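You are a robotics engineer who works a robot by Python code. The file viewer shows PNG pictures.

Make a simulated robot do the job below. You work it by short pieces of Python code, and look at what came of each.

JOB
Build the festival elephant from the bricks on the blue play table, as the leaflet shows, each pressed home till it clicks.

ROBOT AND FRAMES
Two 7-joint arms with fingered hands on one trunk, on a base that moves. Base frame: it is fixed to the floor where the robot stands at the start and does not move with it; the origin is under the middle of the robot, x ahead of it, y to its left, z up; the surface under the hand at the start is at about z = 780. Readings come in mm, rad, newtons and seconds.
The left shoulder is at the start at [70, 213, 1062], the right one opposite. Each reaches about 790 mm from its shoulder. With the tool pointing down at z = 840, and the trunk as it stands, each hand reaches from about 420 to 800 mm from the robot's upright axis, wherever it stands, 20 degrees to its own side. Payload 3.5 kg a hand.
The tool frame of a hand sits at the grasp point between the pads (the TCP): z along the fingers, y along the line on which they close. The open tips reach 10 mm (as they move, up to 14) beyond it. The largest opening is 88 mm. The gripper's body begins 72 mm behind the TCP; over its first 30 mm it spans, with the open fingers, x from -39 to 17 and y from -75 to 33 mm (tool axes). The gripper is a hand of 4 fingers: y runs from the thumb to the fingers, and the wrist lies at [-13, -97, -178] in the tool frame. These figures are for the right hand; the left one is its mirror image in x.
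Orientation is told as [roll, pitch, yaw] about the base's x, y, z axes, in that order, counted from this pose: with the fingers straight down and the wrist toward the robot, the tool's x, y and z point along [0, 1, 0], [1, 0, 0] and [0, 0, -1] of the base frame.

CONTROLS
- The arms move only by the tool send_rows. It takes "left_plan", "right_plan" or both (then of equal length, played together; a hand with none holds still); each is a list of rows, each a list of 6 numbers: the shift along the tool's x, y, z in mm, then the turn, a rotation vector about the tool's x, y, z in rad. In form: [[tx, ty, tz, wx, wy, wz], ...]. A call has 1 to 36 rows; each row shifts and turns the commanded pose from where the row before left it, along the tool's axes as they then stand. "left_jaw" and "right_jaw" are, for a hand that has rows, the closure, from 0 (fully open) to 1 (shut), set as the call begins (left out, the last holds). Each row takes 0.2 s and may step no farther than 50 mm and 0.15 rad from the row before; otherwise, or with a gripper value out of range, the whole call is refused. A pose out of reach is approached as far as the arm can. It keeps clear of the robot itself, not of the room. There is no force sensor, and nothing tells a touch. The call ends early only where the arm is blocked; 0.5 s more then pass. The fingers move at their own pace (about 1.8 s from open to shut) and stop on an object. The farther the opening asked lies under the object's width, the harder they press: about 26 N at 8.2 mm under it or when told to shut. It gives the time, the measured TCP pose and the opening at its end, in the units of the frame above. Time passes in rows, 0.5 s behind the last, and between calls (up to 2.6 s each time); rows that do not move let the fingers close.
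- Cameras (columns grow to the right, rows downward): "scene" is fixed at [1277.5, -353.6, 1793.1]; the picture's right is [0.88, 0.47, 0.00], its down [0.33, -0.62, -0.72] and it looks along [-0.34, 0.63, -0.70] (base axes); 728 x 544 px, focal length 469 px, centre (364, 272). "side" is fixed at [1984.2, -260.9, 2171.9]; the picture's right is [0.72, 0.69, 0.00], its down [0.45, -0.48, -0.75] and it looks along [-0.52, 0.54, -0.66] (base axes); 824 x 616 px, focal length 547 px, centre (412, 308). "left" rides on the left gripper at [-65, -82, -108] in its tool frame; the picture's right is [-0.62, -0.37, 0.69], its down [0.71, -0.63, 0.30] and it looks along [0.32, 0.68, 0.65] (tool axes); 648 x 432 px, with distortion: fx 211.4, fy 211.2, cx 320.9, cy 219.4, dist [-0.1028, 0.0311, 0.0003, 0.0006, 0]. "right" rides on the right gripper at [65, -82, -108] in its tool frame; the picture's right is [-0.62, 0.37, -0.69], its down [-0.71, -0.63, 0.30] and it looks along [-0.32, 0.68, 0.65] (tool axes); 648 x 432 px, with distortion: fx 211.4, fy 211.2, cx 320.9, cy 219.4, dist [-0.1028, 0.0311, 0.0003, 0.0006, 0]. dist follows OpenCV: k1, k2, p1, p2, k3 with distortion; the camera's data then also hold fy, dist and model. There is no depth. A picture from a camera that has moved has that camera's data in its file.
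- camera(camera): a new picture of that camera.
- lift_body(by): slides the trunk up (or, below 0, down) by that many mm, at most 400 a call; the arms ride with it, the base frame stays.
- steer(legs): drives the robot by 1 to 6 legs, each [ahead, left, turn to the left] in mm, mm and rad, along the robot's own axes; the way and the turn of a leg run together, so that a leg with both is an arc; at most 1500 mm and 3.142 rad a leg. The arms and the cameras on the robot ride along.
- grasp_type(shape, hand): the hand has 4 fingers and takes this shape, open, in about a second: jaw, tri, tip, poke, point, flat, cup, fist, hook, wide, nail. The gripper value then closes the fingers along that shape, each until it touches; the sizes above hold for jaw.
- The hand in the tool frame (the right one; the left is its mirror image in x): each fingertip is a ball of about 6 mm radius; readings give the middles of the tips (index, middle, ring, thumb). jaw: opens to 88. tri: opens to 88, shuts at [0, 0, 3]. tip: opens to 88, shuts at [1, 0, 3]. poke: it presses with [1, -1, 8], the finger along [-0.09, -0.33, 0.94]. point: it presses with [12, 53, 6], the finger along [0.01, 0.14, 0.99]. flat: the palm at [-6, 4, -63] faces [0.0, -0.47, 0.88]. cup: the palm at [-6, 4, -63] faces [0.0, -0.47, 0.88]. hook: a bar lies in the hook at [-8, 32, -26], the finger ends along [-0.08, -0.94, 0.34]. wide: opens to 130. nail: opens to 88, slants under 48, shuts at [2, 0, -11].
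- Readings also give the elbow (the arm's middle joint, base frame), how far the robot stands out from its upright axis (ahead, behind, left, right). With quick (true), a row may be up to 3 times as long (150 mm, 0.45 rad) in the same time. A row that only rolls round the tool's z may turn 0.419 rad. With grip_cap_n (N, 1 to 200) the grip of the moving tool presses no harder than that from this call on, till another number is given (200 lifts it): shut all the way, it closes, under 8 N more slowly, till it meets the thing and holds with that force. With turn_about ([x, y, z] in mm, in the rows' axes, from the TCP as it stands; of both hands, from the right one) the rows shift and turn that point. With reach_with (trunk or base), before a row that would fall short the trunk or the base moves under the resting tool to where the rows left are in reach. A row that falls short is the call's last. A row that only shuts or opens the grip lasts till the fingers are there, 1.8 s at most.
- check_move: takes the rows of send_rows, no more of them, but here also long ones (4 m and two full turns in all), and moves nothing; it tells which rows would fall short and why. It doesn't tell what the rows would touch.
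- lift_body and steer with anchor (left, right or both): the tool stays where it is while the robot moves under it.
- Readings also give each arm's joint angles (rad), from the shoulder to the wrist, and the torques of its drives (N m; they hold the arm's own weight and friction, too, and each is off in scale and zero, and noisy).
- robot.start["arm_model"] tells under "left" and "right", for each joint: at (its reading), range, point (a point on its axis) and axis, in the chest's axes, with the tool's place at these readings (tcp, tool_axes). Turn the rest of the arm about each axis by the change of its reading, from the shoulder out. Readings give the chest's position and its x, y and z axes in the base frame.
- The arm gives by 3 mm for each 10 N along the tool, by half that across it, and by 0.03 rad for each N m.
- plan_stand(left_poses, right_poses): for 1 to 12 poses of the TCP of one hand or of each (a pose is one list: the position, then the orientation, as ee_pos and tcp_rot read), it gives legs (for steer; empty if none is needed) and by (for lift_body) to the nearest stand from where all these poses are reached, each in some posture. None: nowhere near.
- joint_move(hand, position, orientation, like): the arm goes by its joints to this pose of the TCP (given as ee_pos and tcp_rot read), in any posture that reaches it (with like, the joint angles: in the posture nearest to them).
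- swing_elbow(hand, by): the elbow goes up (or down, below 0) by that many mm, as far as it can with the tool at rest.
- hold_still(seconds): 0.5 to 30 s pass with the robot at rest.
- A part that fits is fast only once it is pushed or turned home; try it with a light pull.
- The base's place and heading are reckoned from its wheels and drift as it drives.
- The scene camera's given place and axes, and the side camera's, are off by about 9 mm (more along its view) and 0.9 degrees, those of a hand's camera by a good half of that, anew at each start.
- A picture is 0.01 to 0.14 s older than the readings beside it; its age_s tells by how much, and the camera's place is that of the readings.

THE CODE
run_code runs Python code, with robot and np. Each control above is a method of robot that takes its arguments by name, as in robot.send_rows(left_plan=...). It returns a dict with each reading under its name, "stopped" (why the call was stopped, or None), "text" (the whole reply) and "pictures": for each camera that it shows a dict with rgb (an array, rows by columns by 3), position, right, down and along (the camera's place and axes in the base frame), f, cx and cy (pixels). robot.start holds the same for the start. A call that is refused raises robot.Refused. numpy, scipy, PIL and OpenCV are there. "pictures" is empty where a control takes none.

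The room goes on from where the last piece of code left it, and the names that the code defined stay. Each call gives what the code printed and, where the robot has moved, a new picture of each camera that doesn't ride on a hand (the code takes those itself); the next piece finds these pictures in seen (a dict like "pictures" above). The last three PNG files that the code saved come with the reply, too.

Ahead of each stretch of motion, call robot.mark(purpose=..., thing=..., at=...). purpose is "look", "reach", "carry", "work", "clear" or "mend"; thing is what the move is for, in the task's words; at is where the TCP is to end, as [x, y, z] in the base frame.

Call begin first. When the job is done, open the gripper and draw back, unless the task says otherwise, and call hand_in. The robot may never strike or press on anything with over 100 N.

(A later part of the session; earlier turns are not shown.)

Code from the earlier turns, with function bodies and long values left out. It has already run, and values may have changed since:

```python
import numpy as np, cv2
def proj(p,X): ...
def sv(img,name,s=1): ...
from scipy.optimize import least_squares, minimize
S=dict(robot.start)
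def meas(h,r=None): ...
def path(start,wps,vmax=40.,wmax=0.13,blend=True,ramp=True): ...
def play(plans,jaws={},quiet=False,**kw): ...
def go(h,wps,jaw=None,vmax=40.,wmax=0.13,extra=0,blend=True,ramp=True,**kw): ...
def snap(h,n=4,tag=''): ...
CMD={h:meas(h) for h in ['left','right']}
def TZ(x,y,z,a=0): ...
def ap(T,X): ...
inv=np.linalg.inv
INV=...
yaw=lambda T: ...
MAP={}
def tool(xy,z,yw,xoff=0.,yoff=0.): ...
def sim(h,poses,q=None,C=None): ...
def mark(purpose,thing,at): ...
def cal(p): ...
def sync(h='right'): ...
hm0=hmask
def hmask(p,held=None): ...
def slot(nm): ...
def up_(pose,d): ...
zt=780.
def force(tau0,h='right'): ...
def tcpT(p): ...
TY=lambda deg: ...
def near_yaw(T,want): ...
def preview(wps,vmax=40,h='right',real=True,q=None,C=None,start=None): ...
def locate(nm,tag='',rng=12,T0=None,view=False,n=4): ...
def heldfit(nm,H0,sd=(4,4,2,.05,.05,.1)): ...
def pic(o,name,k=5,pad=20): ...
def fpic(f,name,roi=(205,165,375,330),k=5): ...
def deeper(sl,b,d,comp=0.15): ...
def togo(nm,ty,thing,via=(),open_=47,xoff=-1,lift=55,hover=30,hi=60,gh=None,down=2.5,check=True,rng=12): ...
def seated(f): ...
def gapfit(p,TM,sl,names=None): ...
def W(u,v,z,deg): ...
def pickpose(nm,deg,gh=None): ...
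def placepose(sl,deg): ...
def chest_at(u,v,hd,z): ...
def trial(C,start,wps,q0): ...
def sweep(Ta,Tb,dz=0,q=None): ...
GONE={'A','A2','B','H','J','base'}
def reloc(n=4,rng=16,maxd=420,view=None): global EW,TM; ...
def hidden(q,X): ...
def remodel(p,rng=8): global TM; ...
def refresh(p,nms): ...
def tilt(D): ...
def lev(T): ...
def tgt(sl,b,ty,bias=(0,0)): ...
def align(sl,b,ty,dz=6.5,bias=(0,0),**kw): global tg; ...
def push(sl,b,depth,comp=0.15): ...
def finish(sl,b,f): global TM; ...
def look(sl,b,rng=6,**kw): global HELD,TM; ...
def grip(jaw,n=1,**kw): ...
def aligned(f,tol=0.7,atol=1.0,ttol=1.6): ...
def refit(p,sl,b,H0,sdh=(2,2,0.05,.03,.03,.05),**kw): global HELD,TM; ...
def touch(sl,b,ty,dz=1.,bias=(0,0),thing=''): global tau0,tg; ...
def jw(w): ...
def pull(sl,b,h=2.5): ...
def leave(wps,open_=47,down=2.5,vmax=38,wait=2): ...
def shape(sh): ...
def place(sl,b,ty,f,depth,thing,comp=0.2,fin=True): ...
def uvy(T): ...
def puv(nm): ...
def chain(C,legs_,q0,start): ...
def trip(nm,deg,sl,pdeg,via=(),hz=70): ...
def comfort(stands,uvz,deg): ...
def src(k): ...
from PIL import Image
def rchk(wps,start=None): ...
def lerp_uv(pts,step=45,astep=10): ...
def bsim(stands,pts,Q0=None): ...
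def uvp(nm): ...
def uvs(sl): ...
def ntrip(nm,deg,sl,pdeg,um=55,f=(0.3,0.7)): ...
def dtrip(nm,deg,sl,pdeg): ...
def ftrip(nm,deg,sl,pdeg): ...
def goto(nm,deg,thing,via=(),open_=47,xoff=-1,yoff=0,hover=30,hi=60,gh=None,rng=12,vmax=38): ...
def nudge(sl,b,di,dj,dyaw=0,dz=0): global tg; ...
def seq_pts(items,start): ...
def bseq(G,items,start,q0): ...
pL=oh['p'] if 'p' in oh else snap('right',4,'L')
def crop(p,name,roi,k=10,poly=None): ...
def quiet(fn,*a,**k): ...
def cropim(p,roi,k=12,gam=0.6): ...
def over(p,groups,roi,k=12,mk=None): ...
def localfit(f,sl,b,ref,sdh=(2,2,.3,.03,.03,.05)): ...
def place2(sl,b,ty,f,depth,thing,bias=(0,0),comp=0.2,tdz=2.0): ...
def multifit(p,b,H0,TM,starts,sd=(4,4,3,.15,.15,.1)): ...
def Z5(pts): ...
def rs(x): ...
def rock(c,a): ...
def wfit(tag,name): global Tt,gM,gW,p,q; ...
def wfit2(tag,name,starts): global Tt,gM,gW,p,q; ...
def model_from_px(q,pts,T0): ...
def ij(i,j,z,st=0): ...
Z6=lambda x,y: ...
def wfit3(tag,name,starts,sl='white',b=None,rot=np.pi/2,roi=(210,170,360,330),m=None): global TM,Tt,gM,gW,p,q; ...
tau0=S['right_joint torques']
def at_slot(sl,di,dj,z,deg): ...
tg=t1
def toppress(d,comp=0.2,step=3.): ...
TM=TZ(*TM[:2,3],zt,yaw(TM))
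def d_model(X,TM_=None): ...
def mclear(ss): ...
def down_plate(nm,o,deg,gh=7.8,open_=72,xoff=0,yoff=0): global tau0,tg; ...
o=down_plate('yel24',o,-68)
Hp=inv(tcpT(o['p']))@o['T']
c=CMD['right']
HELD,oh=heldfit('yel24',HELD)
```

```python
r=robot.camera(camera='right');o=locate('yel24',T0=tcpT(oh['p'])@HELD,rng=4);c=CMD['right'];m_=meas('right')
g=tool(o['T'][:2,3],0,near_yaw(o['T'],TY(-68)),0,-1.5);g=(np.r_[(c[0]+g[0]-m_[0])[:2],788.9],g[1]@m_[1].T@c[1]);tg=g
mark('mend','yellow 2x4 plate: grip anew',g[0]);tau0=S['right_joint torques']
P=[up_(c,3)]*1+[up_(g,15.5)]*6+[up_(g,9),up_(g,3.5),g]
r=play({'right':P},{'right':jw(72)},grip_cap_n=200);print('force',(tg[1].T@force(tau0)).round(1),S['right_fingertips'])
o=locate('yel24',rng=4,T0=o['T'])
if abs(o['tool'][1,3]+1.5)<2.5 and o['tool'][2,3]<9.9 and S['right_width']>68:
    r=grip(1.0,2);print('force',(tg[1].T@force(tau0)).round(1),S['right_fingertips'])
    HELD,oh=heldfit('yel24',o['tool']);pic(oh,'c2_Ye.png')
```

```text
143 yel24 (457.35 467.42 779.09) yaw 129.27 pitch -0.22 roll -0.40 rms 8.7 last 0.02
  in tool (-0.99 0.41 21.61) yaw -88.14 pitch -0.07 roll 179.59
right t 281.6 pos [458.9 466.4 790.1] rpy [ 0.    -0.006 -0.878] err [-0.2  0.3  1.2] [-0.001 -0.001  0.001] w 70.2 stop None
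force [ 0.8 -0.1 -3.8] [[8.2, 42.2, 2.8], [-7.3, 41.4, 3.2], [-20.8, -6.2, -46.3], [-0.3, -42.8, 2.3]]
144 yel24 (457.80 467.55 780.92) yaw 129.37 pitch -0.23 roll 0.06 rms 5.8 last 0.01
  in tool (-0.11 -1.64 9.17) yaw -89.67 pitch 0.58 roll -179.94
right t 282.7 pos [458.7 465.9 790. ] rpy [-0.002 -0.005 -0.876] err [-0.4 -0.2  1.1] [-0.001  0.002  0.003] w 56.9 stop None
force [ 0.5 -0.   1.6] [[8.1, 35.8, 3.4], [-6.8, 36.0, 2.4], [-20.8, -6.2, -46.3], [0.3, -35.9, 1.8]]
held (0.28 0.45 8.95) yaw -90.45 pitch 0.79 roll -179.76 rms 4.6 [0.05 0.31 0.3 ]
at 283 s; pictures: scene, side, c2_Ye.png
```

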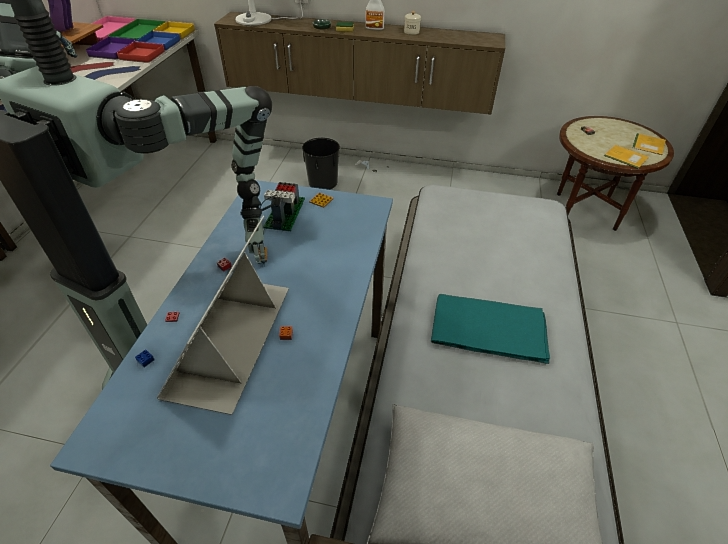

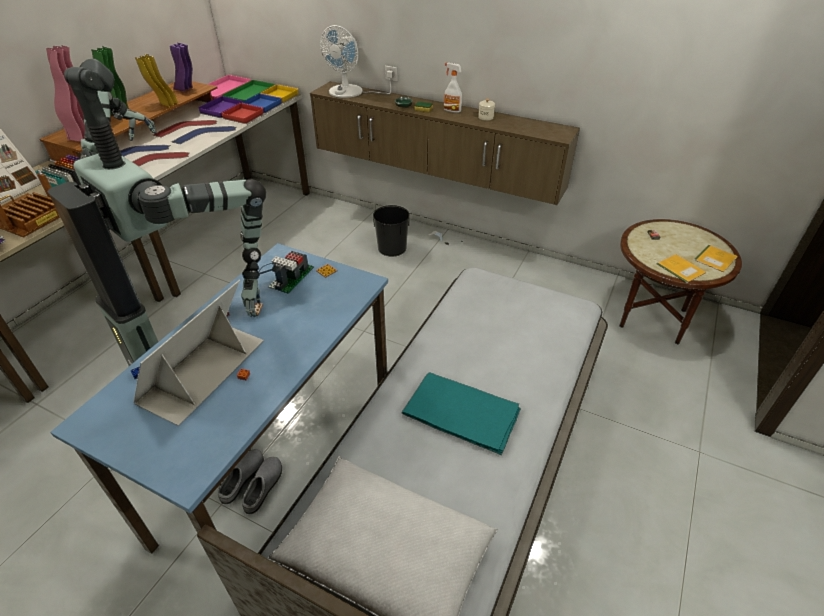

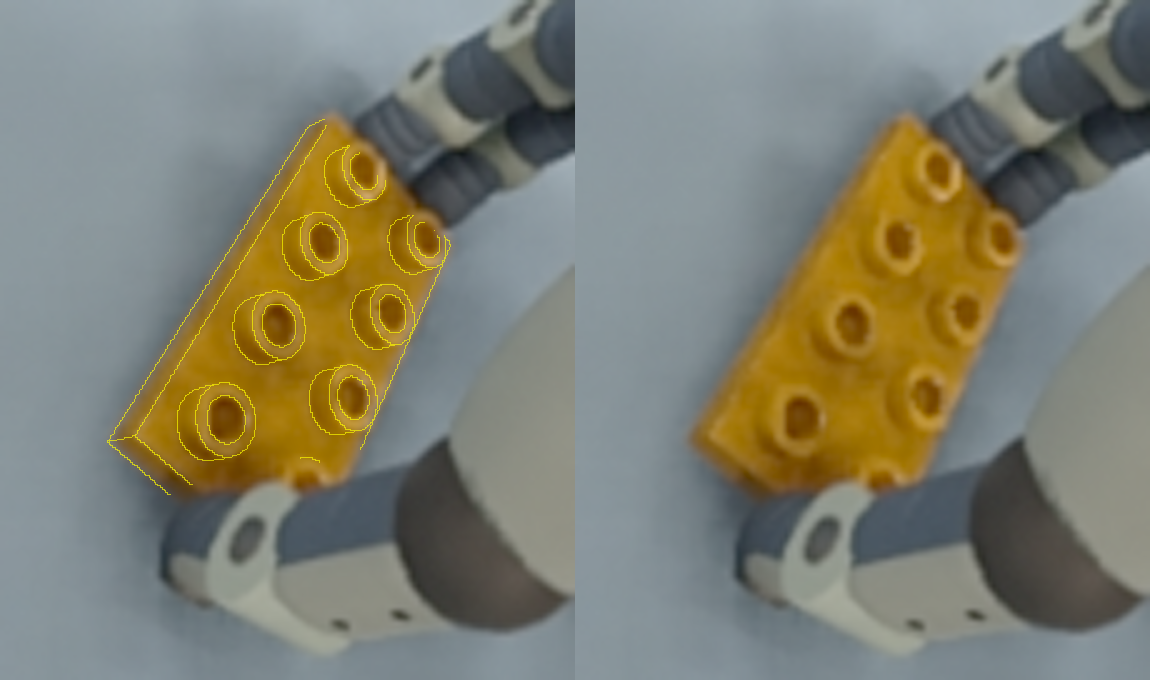

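```python
mark('carry','yellow 2x4 plate',(TM@slot('yel24'))[:3,3]+[0,0,9])
c=CMD['right'];r=play({'right':[c,up_(c,4),up_(c,12)]},grip_cap_n=12);print(S['right_fingertips'])
HELD,oh=heldfit('yel24',HELD);pic(oh,'c2_Yf.png')
```

```text
right t 283.8 pos [459.8 466.1 799.9] rpy [-0.002 -0.005 -0.878] err [ 0.7  0.  -1. ] [-0.001  0.002  0.001] w 43.9 stop None
[[7.3, 27.1, 3.3], [-7.4, 31.9, 3.9], [-21.2, -4.8, -53.7], [0.5, -27.6, 2.5]]
held (-1.71 0.93 15.52) yaw -93.40 pitch 2.63 roll -168.67 rms 6.2 [0.06 0.34 0.34]
at 284 s; pictures: scene, side, c2_Yf.png
```

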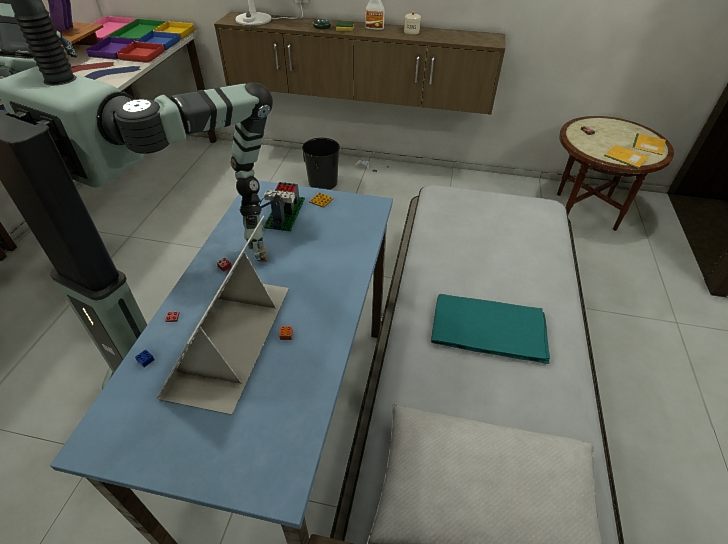

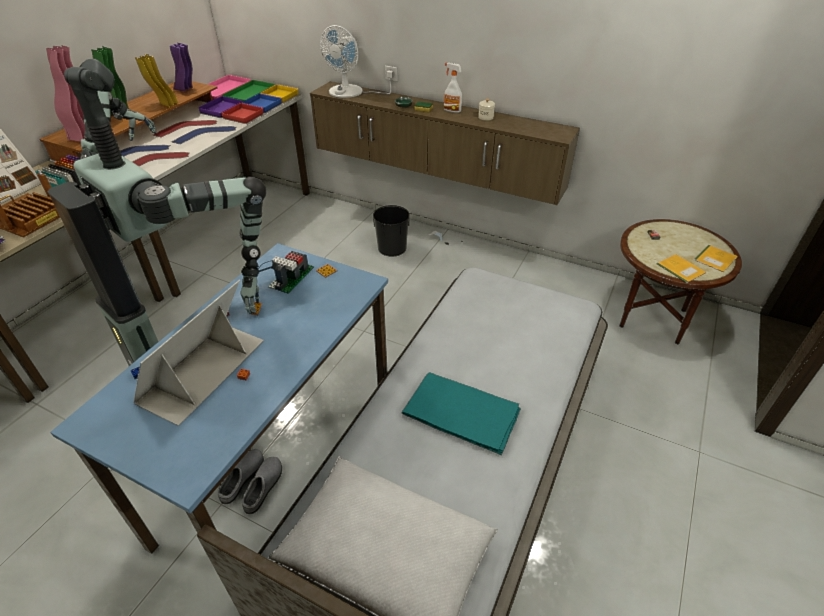

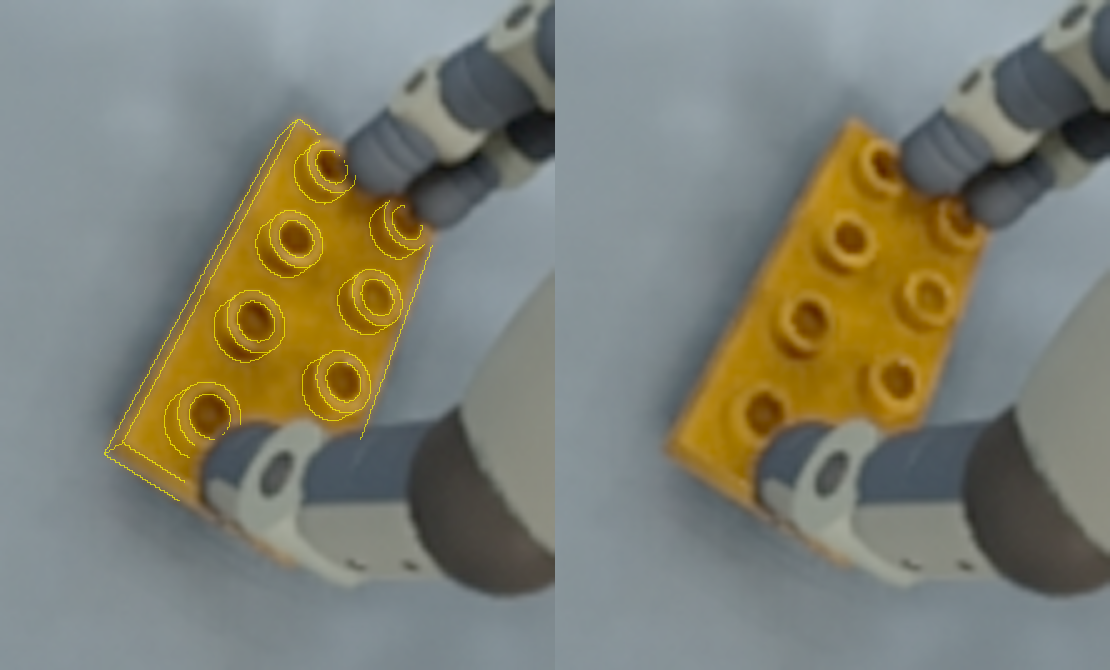

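```python
c=CMD['right'];Tp=tcpT(oh['p'])@HELD;MAP['yel24']=TZ(*Tp[:2,3],zt,yaw(Tp));GONE.discard('yel24')
g=tool(MAP['yel24'][:2,3],zt+40,near_yaw(MAP['yel24'],TY(22)),0)
wp=[up_(c,14),g];ss=preview(wp);print(mclear(ss))
s2=sim('right',[up_(g,-32)],ss[-1]['q']);print(mclear(s2),s2[0]['leaf'],s2[0]['self'],s2[0]['q'].round(2))
t_=at_slot('yel24',0,0,12,92);s3=sim('right',path(up_(g,-32),[up_(g,30),W(215,830,925,55),up_(t_,50),t_]),s2[0]['q']);print(mclear(s3),min(o_['leaf'] for o_ in s3),min(o_['self'] for o_ in s3),max(o_['e'] for o_ in s3))
if ss[0].get('ok',True):
    mark('mend','yellow 2x4 plate: set down and grip anew with the nails',up_(g,-32)[0])
    r=play({'right':[up_(c,-3.5)]})
    c=CMD['right'];r=play({'right':[c,c,up_(c,2)]+path(up_(c,2),wp,30,0.14)},{'right':jw(70)},grip_cap_n=200)
    shape('nail');o=locate('yel24',rng=10);pic(o,'c2_Yg.png');sv(o['p']['rgb'],'c2_Yg_full.png')
```

```text
rows 14 e 0 leaf 47 self 39 q [ 1.32 -0.1   0.    2.25  1.21  0.99  2.  ] q4max 2.25 worst leaf (49, 4) lowest arm z 953
every row is in reach
[39, 38, 37, 38, 42, 50, 60, 71, 84, 97, 110, 112, 108, 107]
[100] 47.43898619443944 40.170177886665556 [ 1.26 -0.07  0.    2.12  1.12  0.97  1.87]
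[103, 109, 84, 59, 37, 28, 29, 29, 29, 29, 27, 7, -2] 50.914013004393084 40.649849148136326 0.1767118274364283
right t 284.4 pos [457.1 466.4 799.7] rpy [-0.001 -0.008 -0.877] err [-2.   0.3  2.3] [-0.003 -0.001  0.002] w 44.3 stop None
right t 288.8 pos [458.4 465.2 819.6] rpy [-0.001  0.001  0.752] err [-0.7  1.  -0.4] [-0.001  0.    -0.   ] w 69.0 stop None
nail 87.9 [[0.8, 49.7, 1.8], [-7.0, -1.5, -35.1], [-21.5, -5.7, -46.8], [-0.5, -50.3, 0.8]]
147 yel24 (460.56 466.17 779.99) yaw 132.25 pitch 0.06 roll -0.13 rms 6.4 last 0.01
  in tool (-1.16 2.00 39.31) yaw 0.72 pitch -0.11 roll 179.93
at 290 s; pictures: scene, side, c2_Yg.png, c2_Yg_full.png
```

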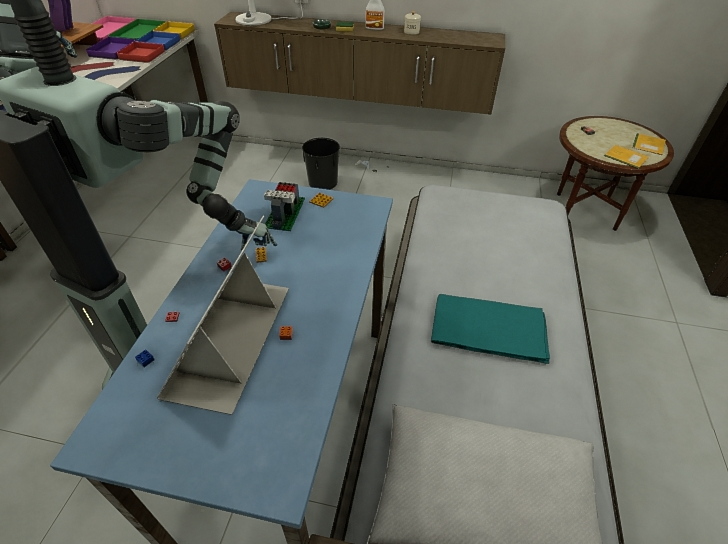

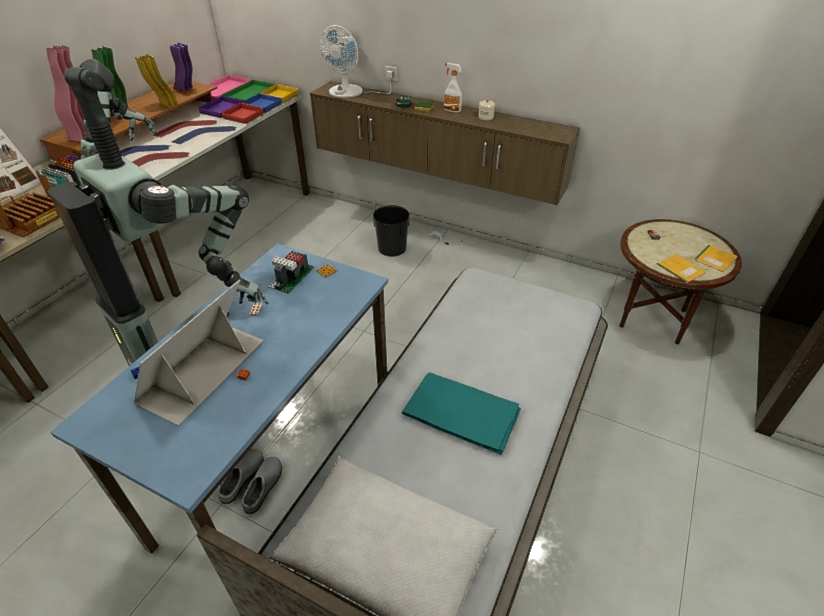

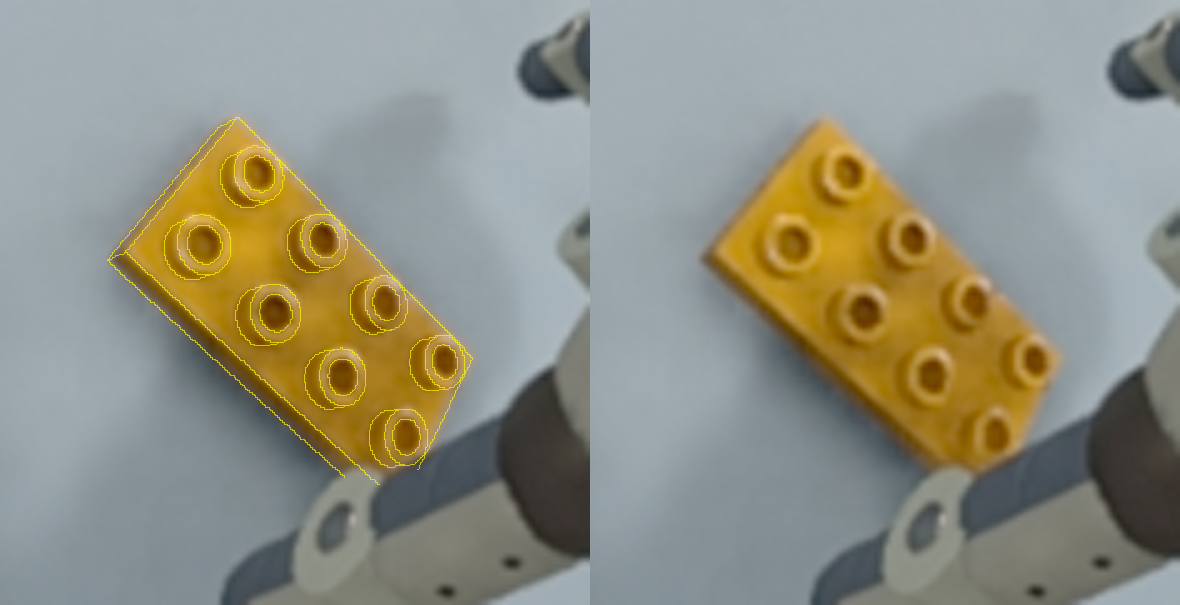

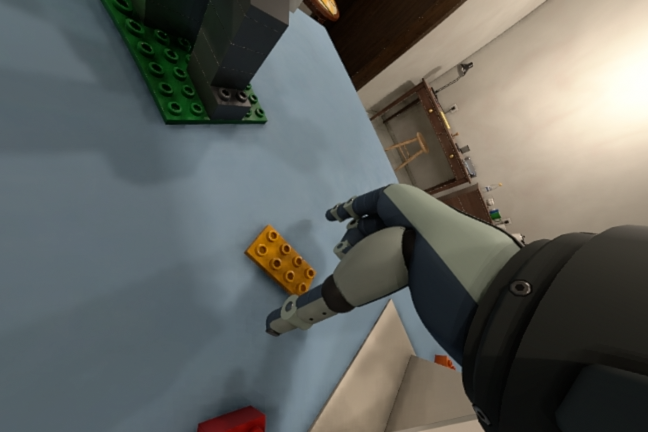

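```python
T=o['T'];sync();tau0=S['right_joint torques'];tg=tool(T[:2,3],T[2,3]+15,near_yaw(T,TY(22)),0.5,0)
r=go('right',[up_(tg,12),tg],jaw=jw(42),vmax=6,extra=1);print(S['right_fingertips'])
o=locate('yel24',rng=5);pic(o,'c2_Yh.png');crop(o['p'],'c2_nail42.png',(260,180,400,320),7)
pS=snap('scene',6,'m');pD=snap('side',6,'m')
Image.fromarray(np.hstack([cropim(pS,(230,215,290,275),12,0.7),cropim(pD,(222,270,282,330),12,0.7)])).save('c2_nail42s.png')
```

```text
right t 291.4 pos [461.7 464.8 794.7] rpy [-0.002  0.001  0.74 ] err [ 0.8 -1.  -0.3] [-0.002 -0.001  0.003] w 42.7 stop None
[[1.5, 27.1, -10.4], [-8.0, -3.0, -38.8], [-21.5, -5.7, -46.8], [0.0, -26.5, -10.6]]
148 yel24 (460.79 465.12 779.21) yaw 132.20 pitch 0.27 roll 0.08 rms 6.9 last 0.01
  in tool (0.88 -0.44 15.49) yaw 0.20 pitch -0.15 roll -179.97
at 291 s; pictures: scene, side, c2_Yh.png, c2_nail42.png, c2_nail42s.png
```

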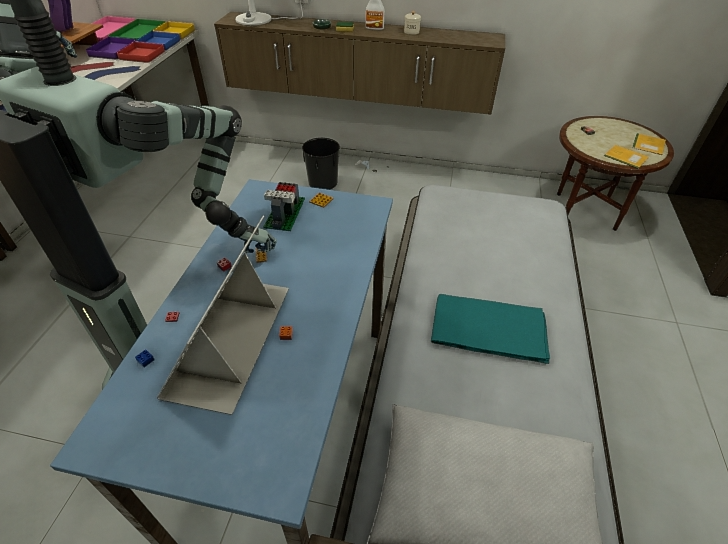

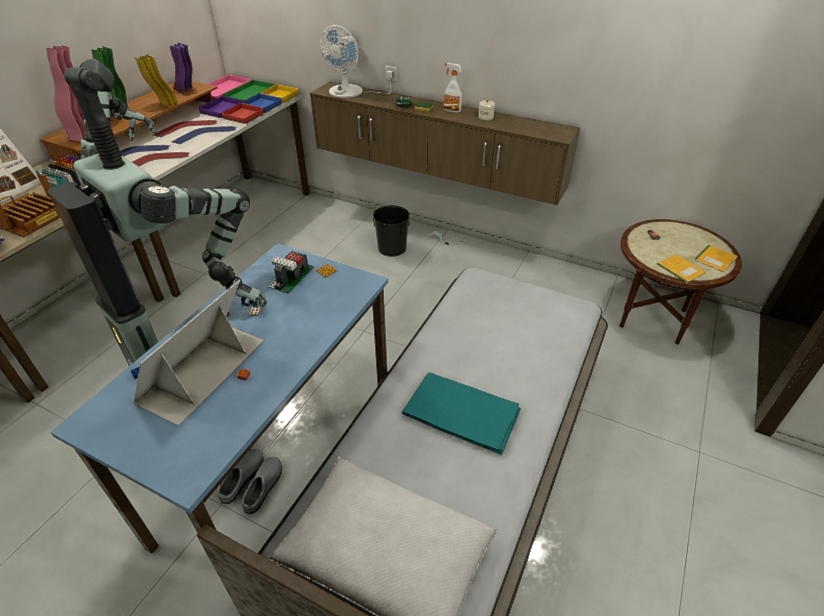

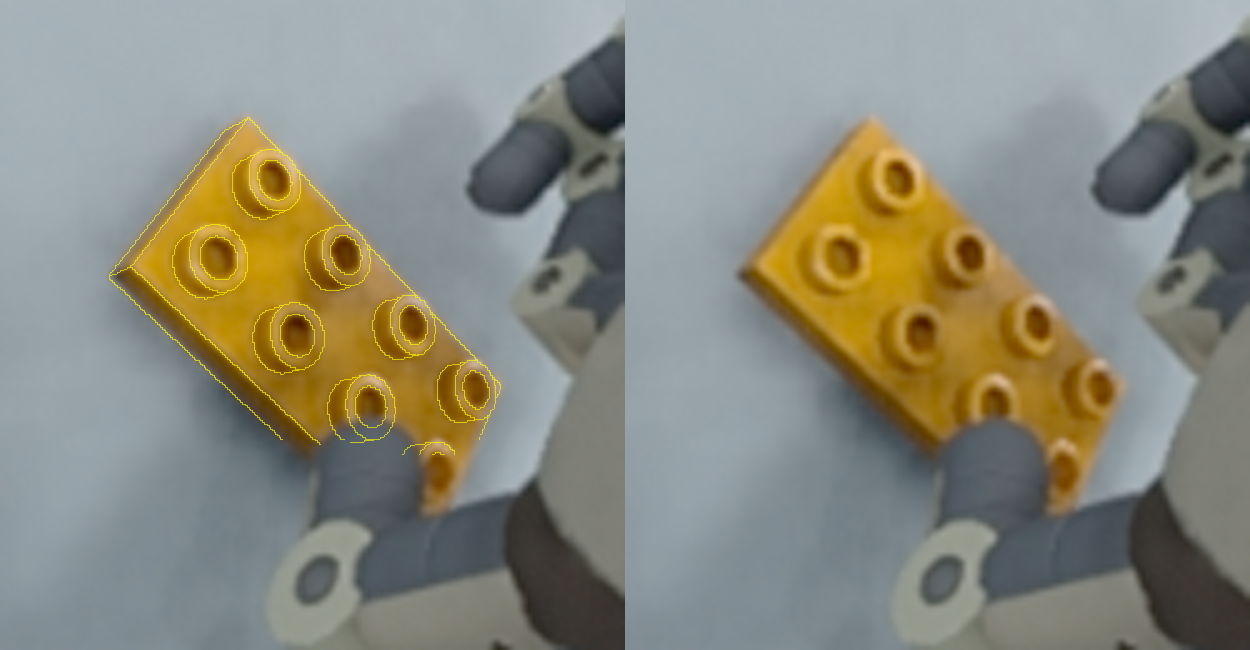

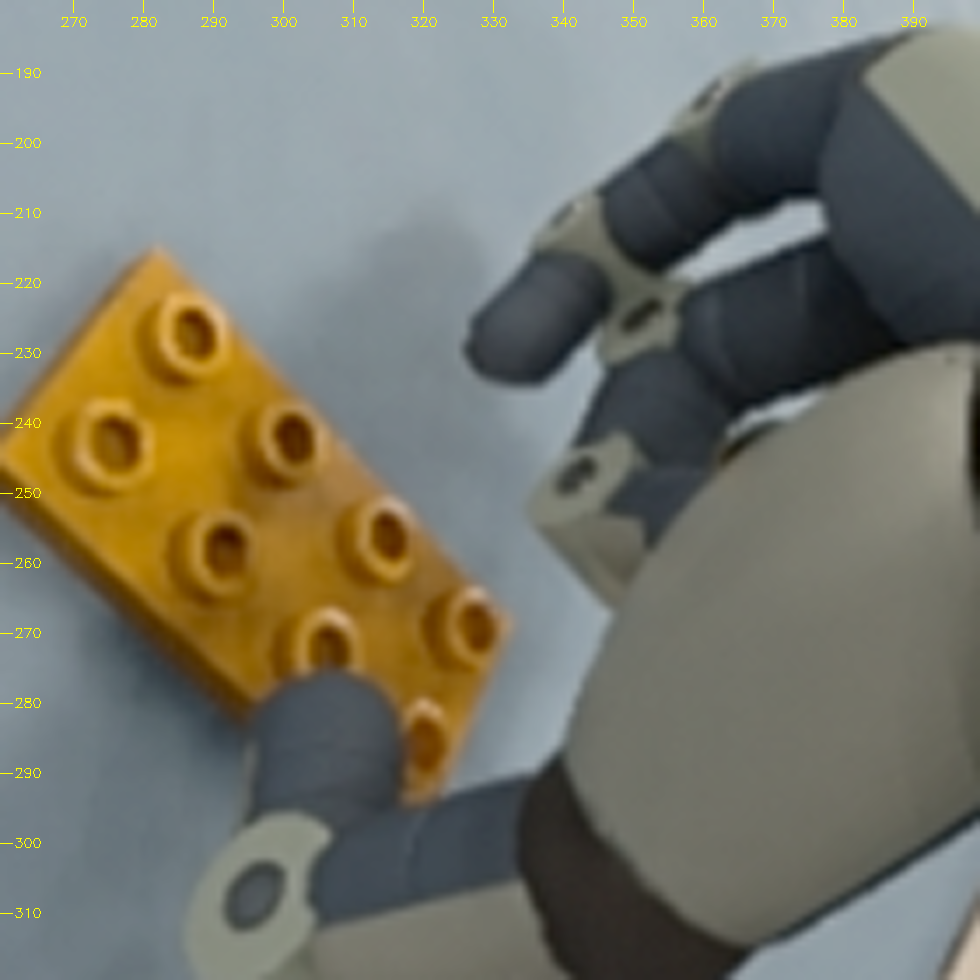

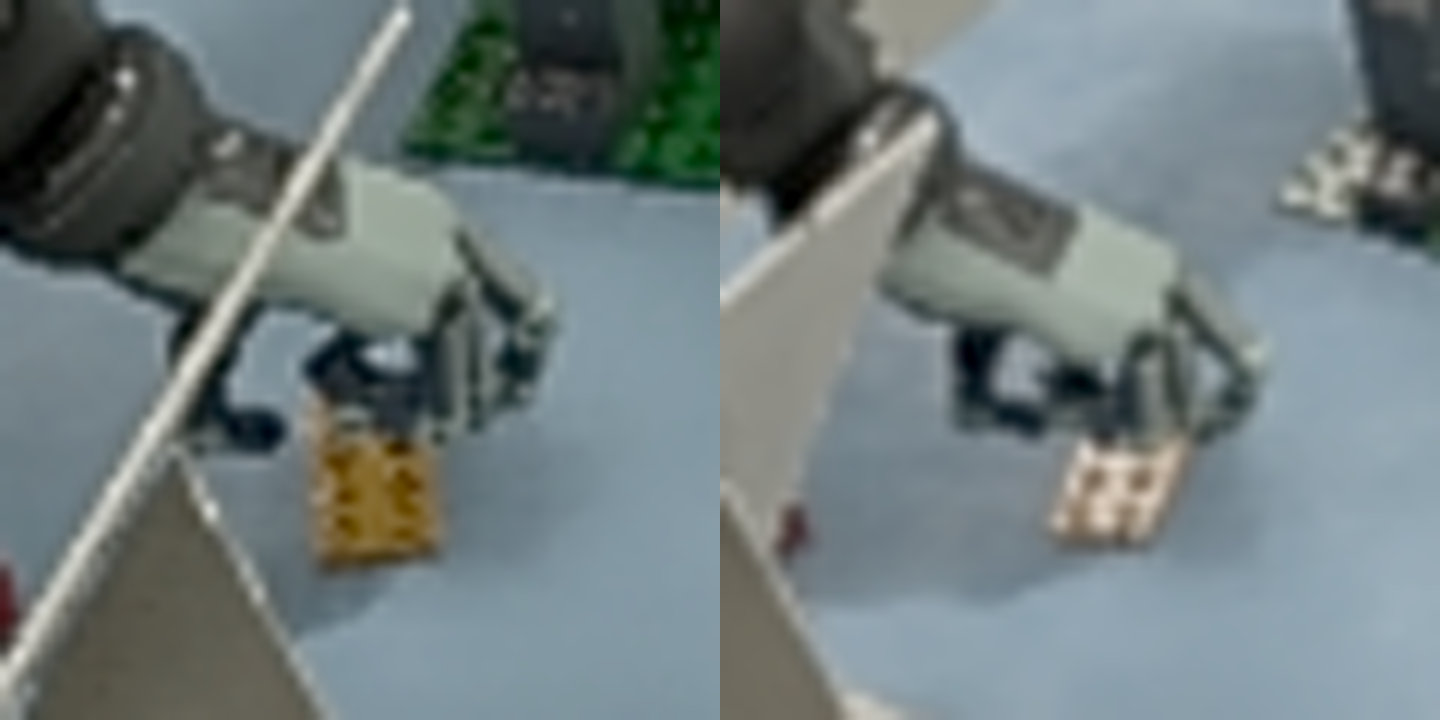

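```python
def tproj(p,X): return np.array(proj(cal(p),ap(tcpT(p),np.atleast_2d(np.array(X,float)))))
def tsolve(p,px,fix):
    k,v=fix;idx=[i for i in range(3) if i!=k]
    def mk_(x): X=np.zeros(3);X[k]=v;X[idx]=x;return X
    return mk_(least_squares(lambda x:(tproj(p,mk_(x))[0]-px),[0,0]).x).round(1)
print('63 grip: thumb centre px',tproj(pL,[0.3,-35.1,2.8]).round(1))
for y in (-40,-41.5,-43): print(y,[tsolve(pL,px,(1,y)).tolist() for px in [(276,304.5),(286.5,311)]])
pn=o['p'];print('nail42 centres',tproj(pn,[[1.2,27,-10.5],[0.3,-26.6,-10.6]]).round(1))
print('index nail corners',[tsolve(pn,px,(0,x)).tolist() for px,x in [((326,229.3),5.2),((333.5,234),-2.8)]])
print('thumb knuckle axis',[tsolve(pn,(296,307.5),(0,x)).tolist() for x in (6,8)],'index knuckle',[tsolve(pn,(340,210.5),(0,x)).tolist() for x in (7,9)])
crop(pn,'c2_nailz.png',(318,205,355,242),24)
```

```text
63 grip: thumb centre px [[283.8 299.3]]
-40 [[2.3, -40.0, 4.6], [-4.8, -40.0, 2.0]]
-41.5 [[4.5, -41.5, 0.6], [-2.4, -41.5, -2.0]]
-43 [[6.6, -43.0, -3.5], [0.0, -43.0, -6.0]]
nail42 centres [[331.9 226.4]
 [303.4 286.1]]
index nail corners [[5.2, 19.1, -11.5], [-2.8, 22.3, -11.0]]
thumb knuckle axis [[6.0, -44.8, -22.4], [8.0, -46.1, -25.4]] index knuckle [[7.0, 35.1, -20.0], [9.0, 30.9, -23.2]]
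at 291 s; pictures: c2_nailz.png
```

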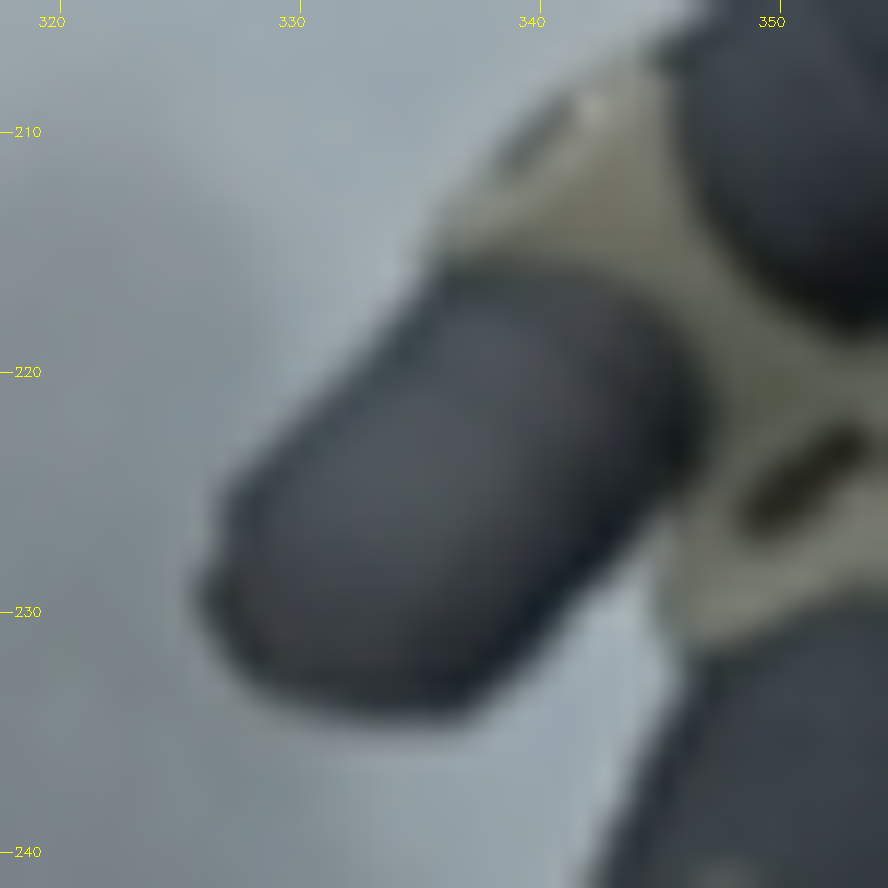

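```python
T=o['T'];sync();tau0=S['right_joint torques'];tg=tool(T[:2,3],T[2,3]-4.0,near_yaw(T,TY(22)),0.7,0)
r=go('right',[up_(tg,6),tg],vmax=7);print('force',(tg[1].T@force(tau0)).round(1),S['right_fingertips'])
THN=np.array([(294,299),(294.5,285),(297,278),(303,274.7),(310,275),(315,279),(317.5,286),(317.5,294.5),(334,289.5),(340,286),(345,275),(352,260),(375,232),(375,330),(290,330),(286,312),(288,303)],float)
_hmask_old=hmask
def hmask(p,held=None):
    if p['S']['right_shape']!='nail': return _hmask_old(p,held)
    tips=np.array(p['S']['right_fingertips']);m=np.zeros((432,648),np.uint8)
    if tips[3][1]<-33: return _hmask_old(p,held)
    d=tproj(p,[0.3,tips[3][1],-10.6])[0]-[303.4,286.1];poly=THN.copy();poly[:8]+=d;poly[-3:]+=d*0.8;poly[8:11]+=d*0.4
    cv2.fillPoly(m,[np.round(poly*8).astype(np.int32)],1,shift=3)
    d=tproj(p,[1.2,tips[0][1],-10.5])[0]-[331.9,226.4]
    idx=np.array([(325.5,229),(327,224),(335,215),(345,206),(365,188),(400,180),(400,300),(345,268),(334,253),(343,240),(344,228),(337,235),(329,234)],float);idx[[0,1,2,3,10,11,12]]+=d
    cv2.fillPoly(m,[np.round(idx*8).astype(np.int32)],1,shift=3);m=cv2.dilate(m,np.ones((3,3),np.uint8));h0=hm0(p);h0[:,:352]=0;return m|h0
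o=locate('yel24',rng=5,T0=T);pic(o,'c2_Yi.png')
```

```text
right t 292.5 pos [460.7 464.9 775.5] rpy [ 0.007 -0.003  0.73 ] err [-0.6  0.3  0.3] [ 0.007  0.002 -0.006] w 42.9 stop None
force [-0.1  0.3 -1.6] [[1.5, 27.1, -10.4], [-8.0, -3.0, -38.8], [-20.6, -6.2, -45.8], [0.1, -28.2, -11.4]]
151 yel24 (460.32 465.37 779.43) yaw 132.41 pitch 0.04 roll -0.03 rms 5.5 last 0.01
  in tool (0.63 0.04 -3.92) yaw -0.58 pitch -0.44 roll -179.85
at 293 s; pictures: scene, side, c2_Yi.png
```

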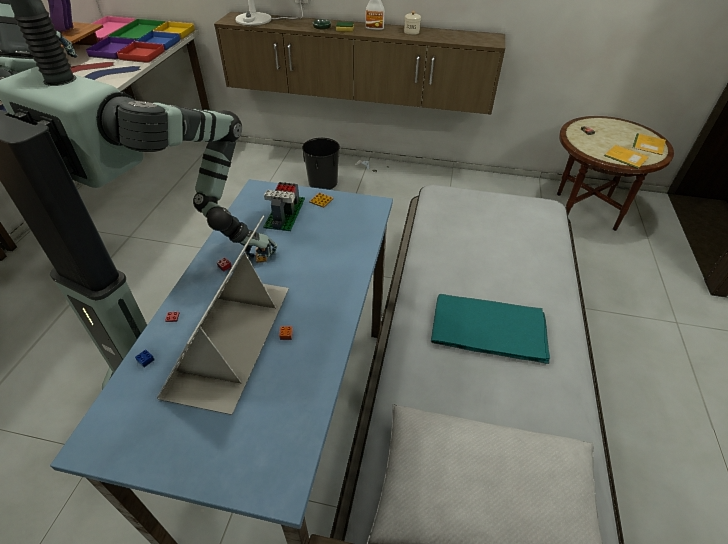

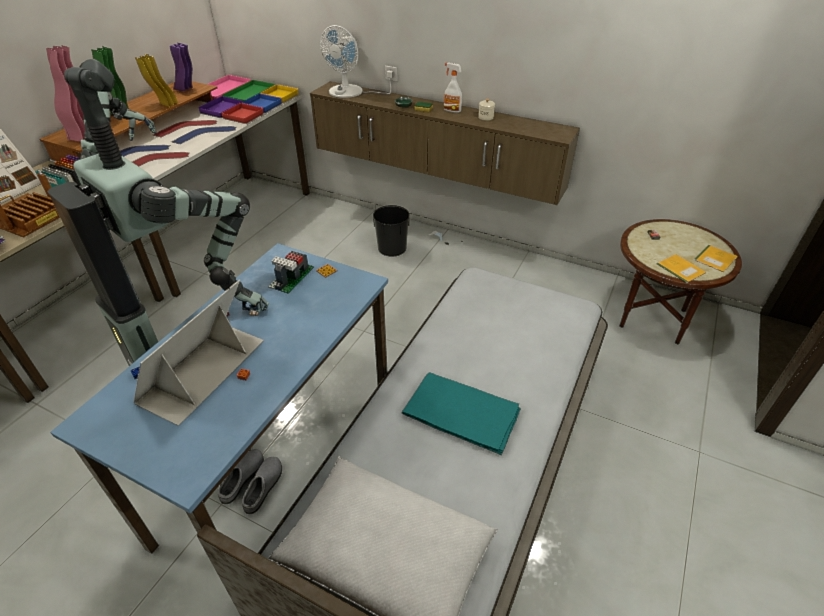

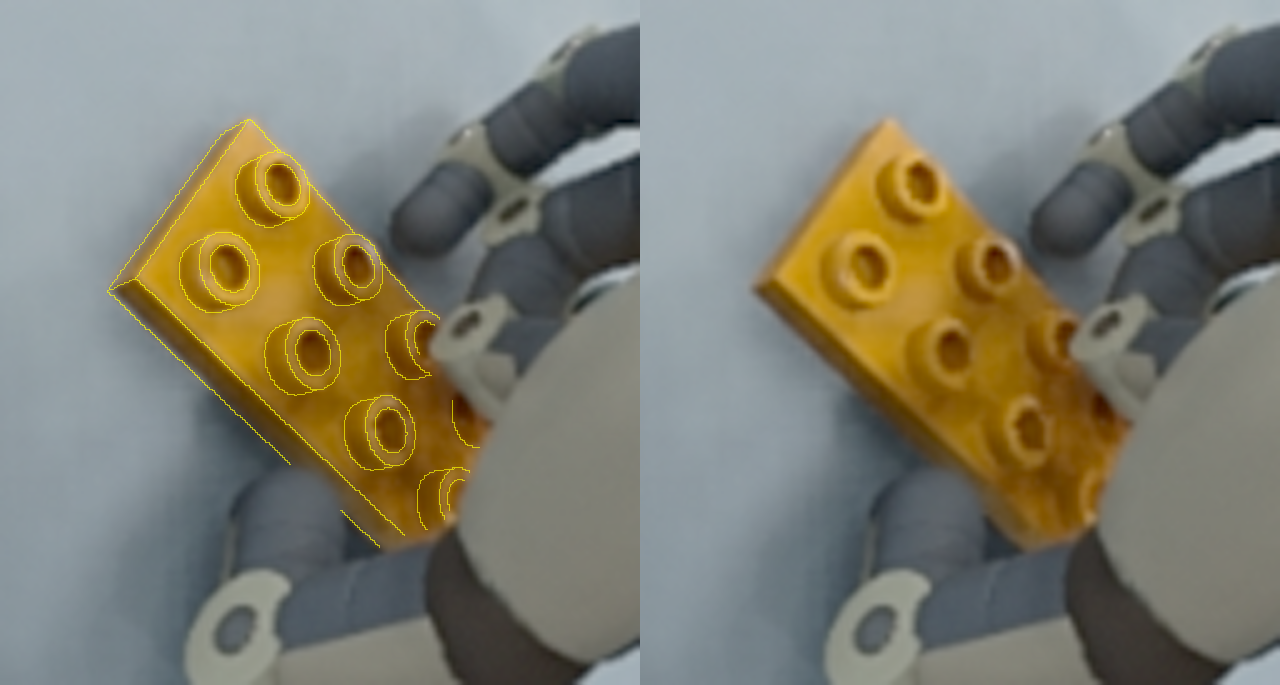

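```python
Hp=o['tool'].copy();c=up_(CMD['right'],-1.3)
r=play({'right':[c]*5},{'right':1.0},grip_cap_n=5);print('force',(tg[1].T@force(tau0)).round(1),S['right_fingertips'])
HELD,oh=heldfit('yel24',Hp);pic(oh,'c2_Yj.png')
```

```text
right t 294.0 pos [461.  465.2 774.7] rpy [ 0.006 -0.003  0.733] err [-0.3  0.6  0.8] [ 0.006  0.002 -0.003] w 27.8 stop None
force [ 1.   0.  -6.5] [[1.4, 18.9, -10.7], [-7.7, -3.0, -43.3], [-20.8, -6.2, -48.5], [1.4, -20.9, -12.1]]
held (0.53 0.51 -4.65) yaw -0.55 pitch -0.34 roll -179.77 rms 5.7 [0.21 0.07 0.18]
at 294 s; pictures: scene, side, c2_Yj.png
```

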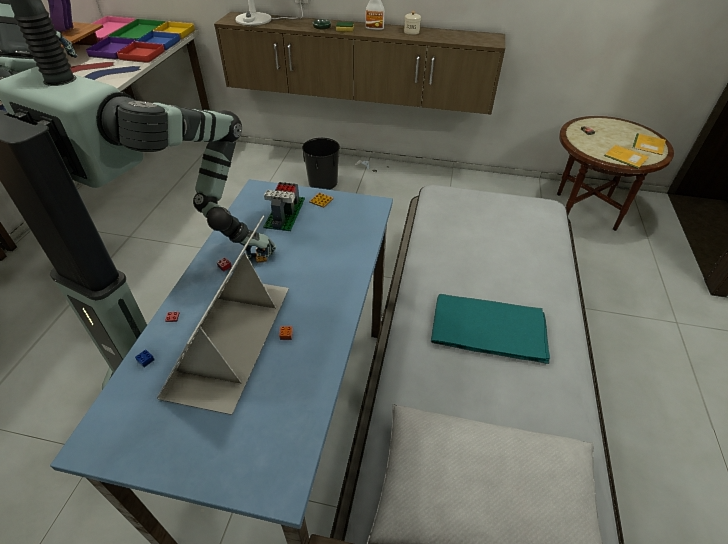

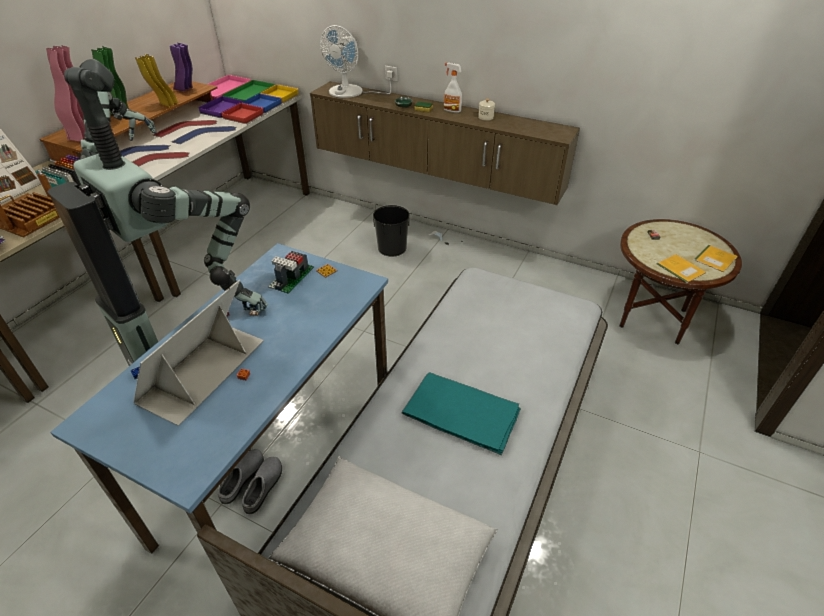

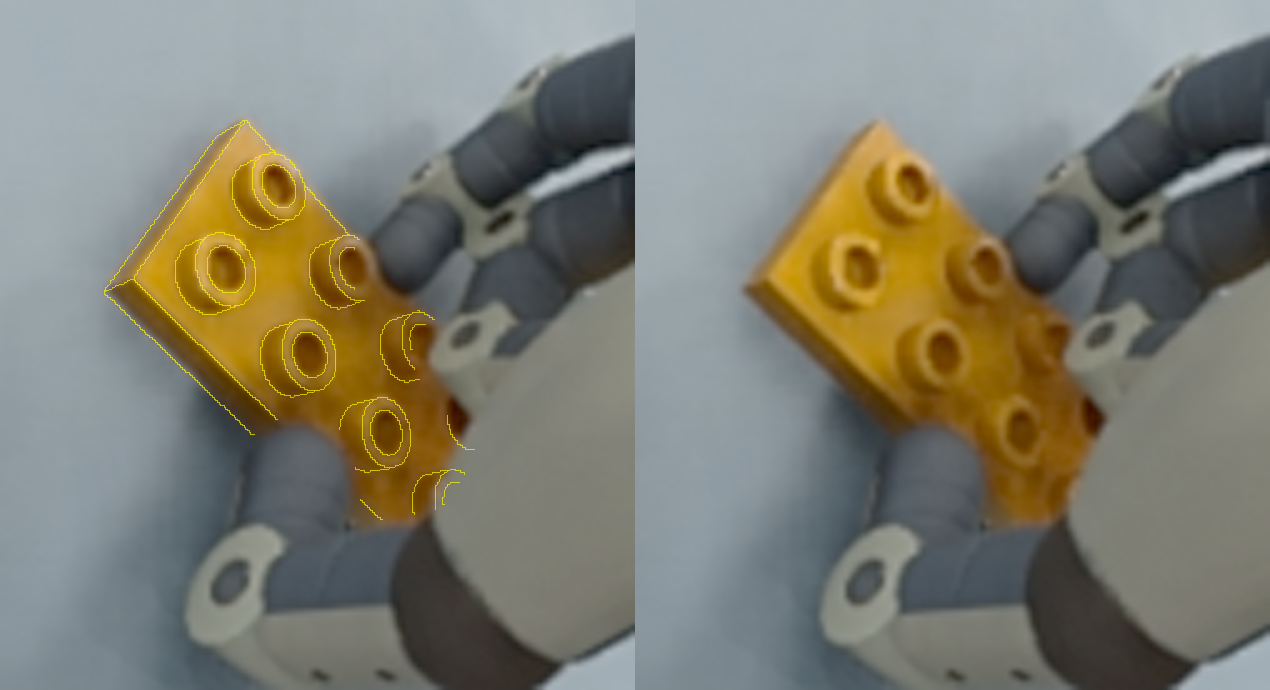

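```python
mark('carry','yellow 2x4 plate',(TM@slot('yel24'))[:3,3])
c=CMD['right'];r=play({'right':[up_(c,8),up_(c,16)]});print(S['right_fingertips'])
HELD,oh=heldfit('yel24',HELD,sd=(4,4,4,.1,.1,.1));pic(oh,'c2_Yk.png')
```

```text
right t 295.5 pos [460.2 465.2 790. ] rpy [ 0.006 -0.001  0.733] err [-1.1  0.6  0.1] [ 0.005  0.003 -0.003] w 26.5 stop None
[[2.3, 19.1, -10.2], [-7.3, -2.1, -47.4], [-20.7, -4.3, -54.0], [2.1, -21.0, -11.0]]
held (0.44 1.00 -2.36) yaw -0.81 pitch -3.28 roll 174.67 rms 6.1 [0.21 0.07 0.19]
at 295 s; pictures: scene, side, c2_Yk.png
```

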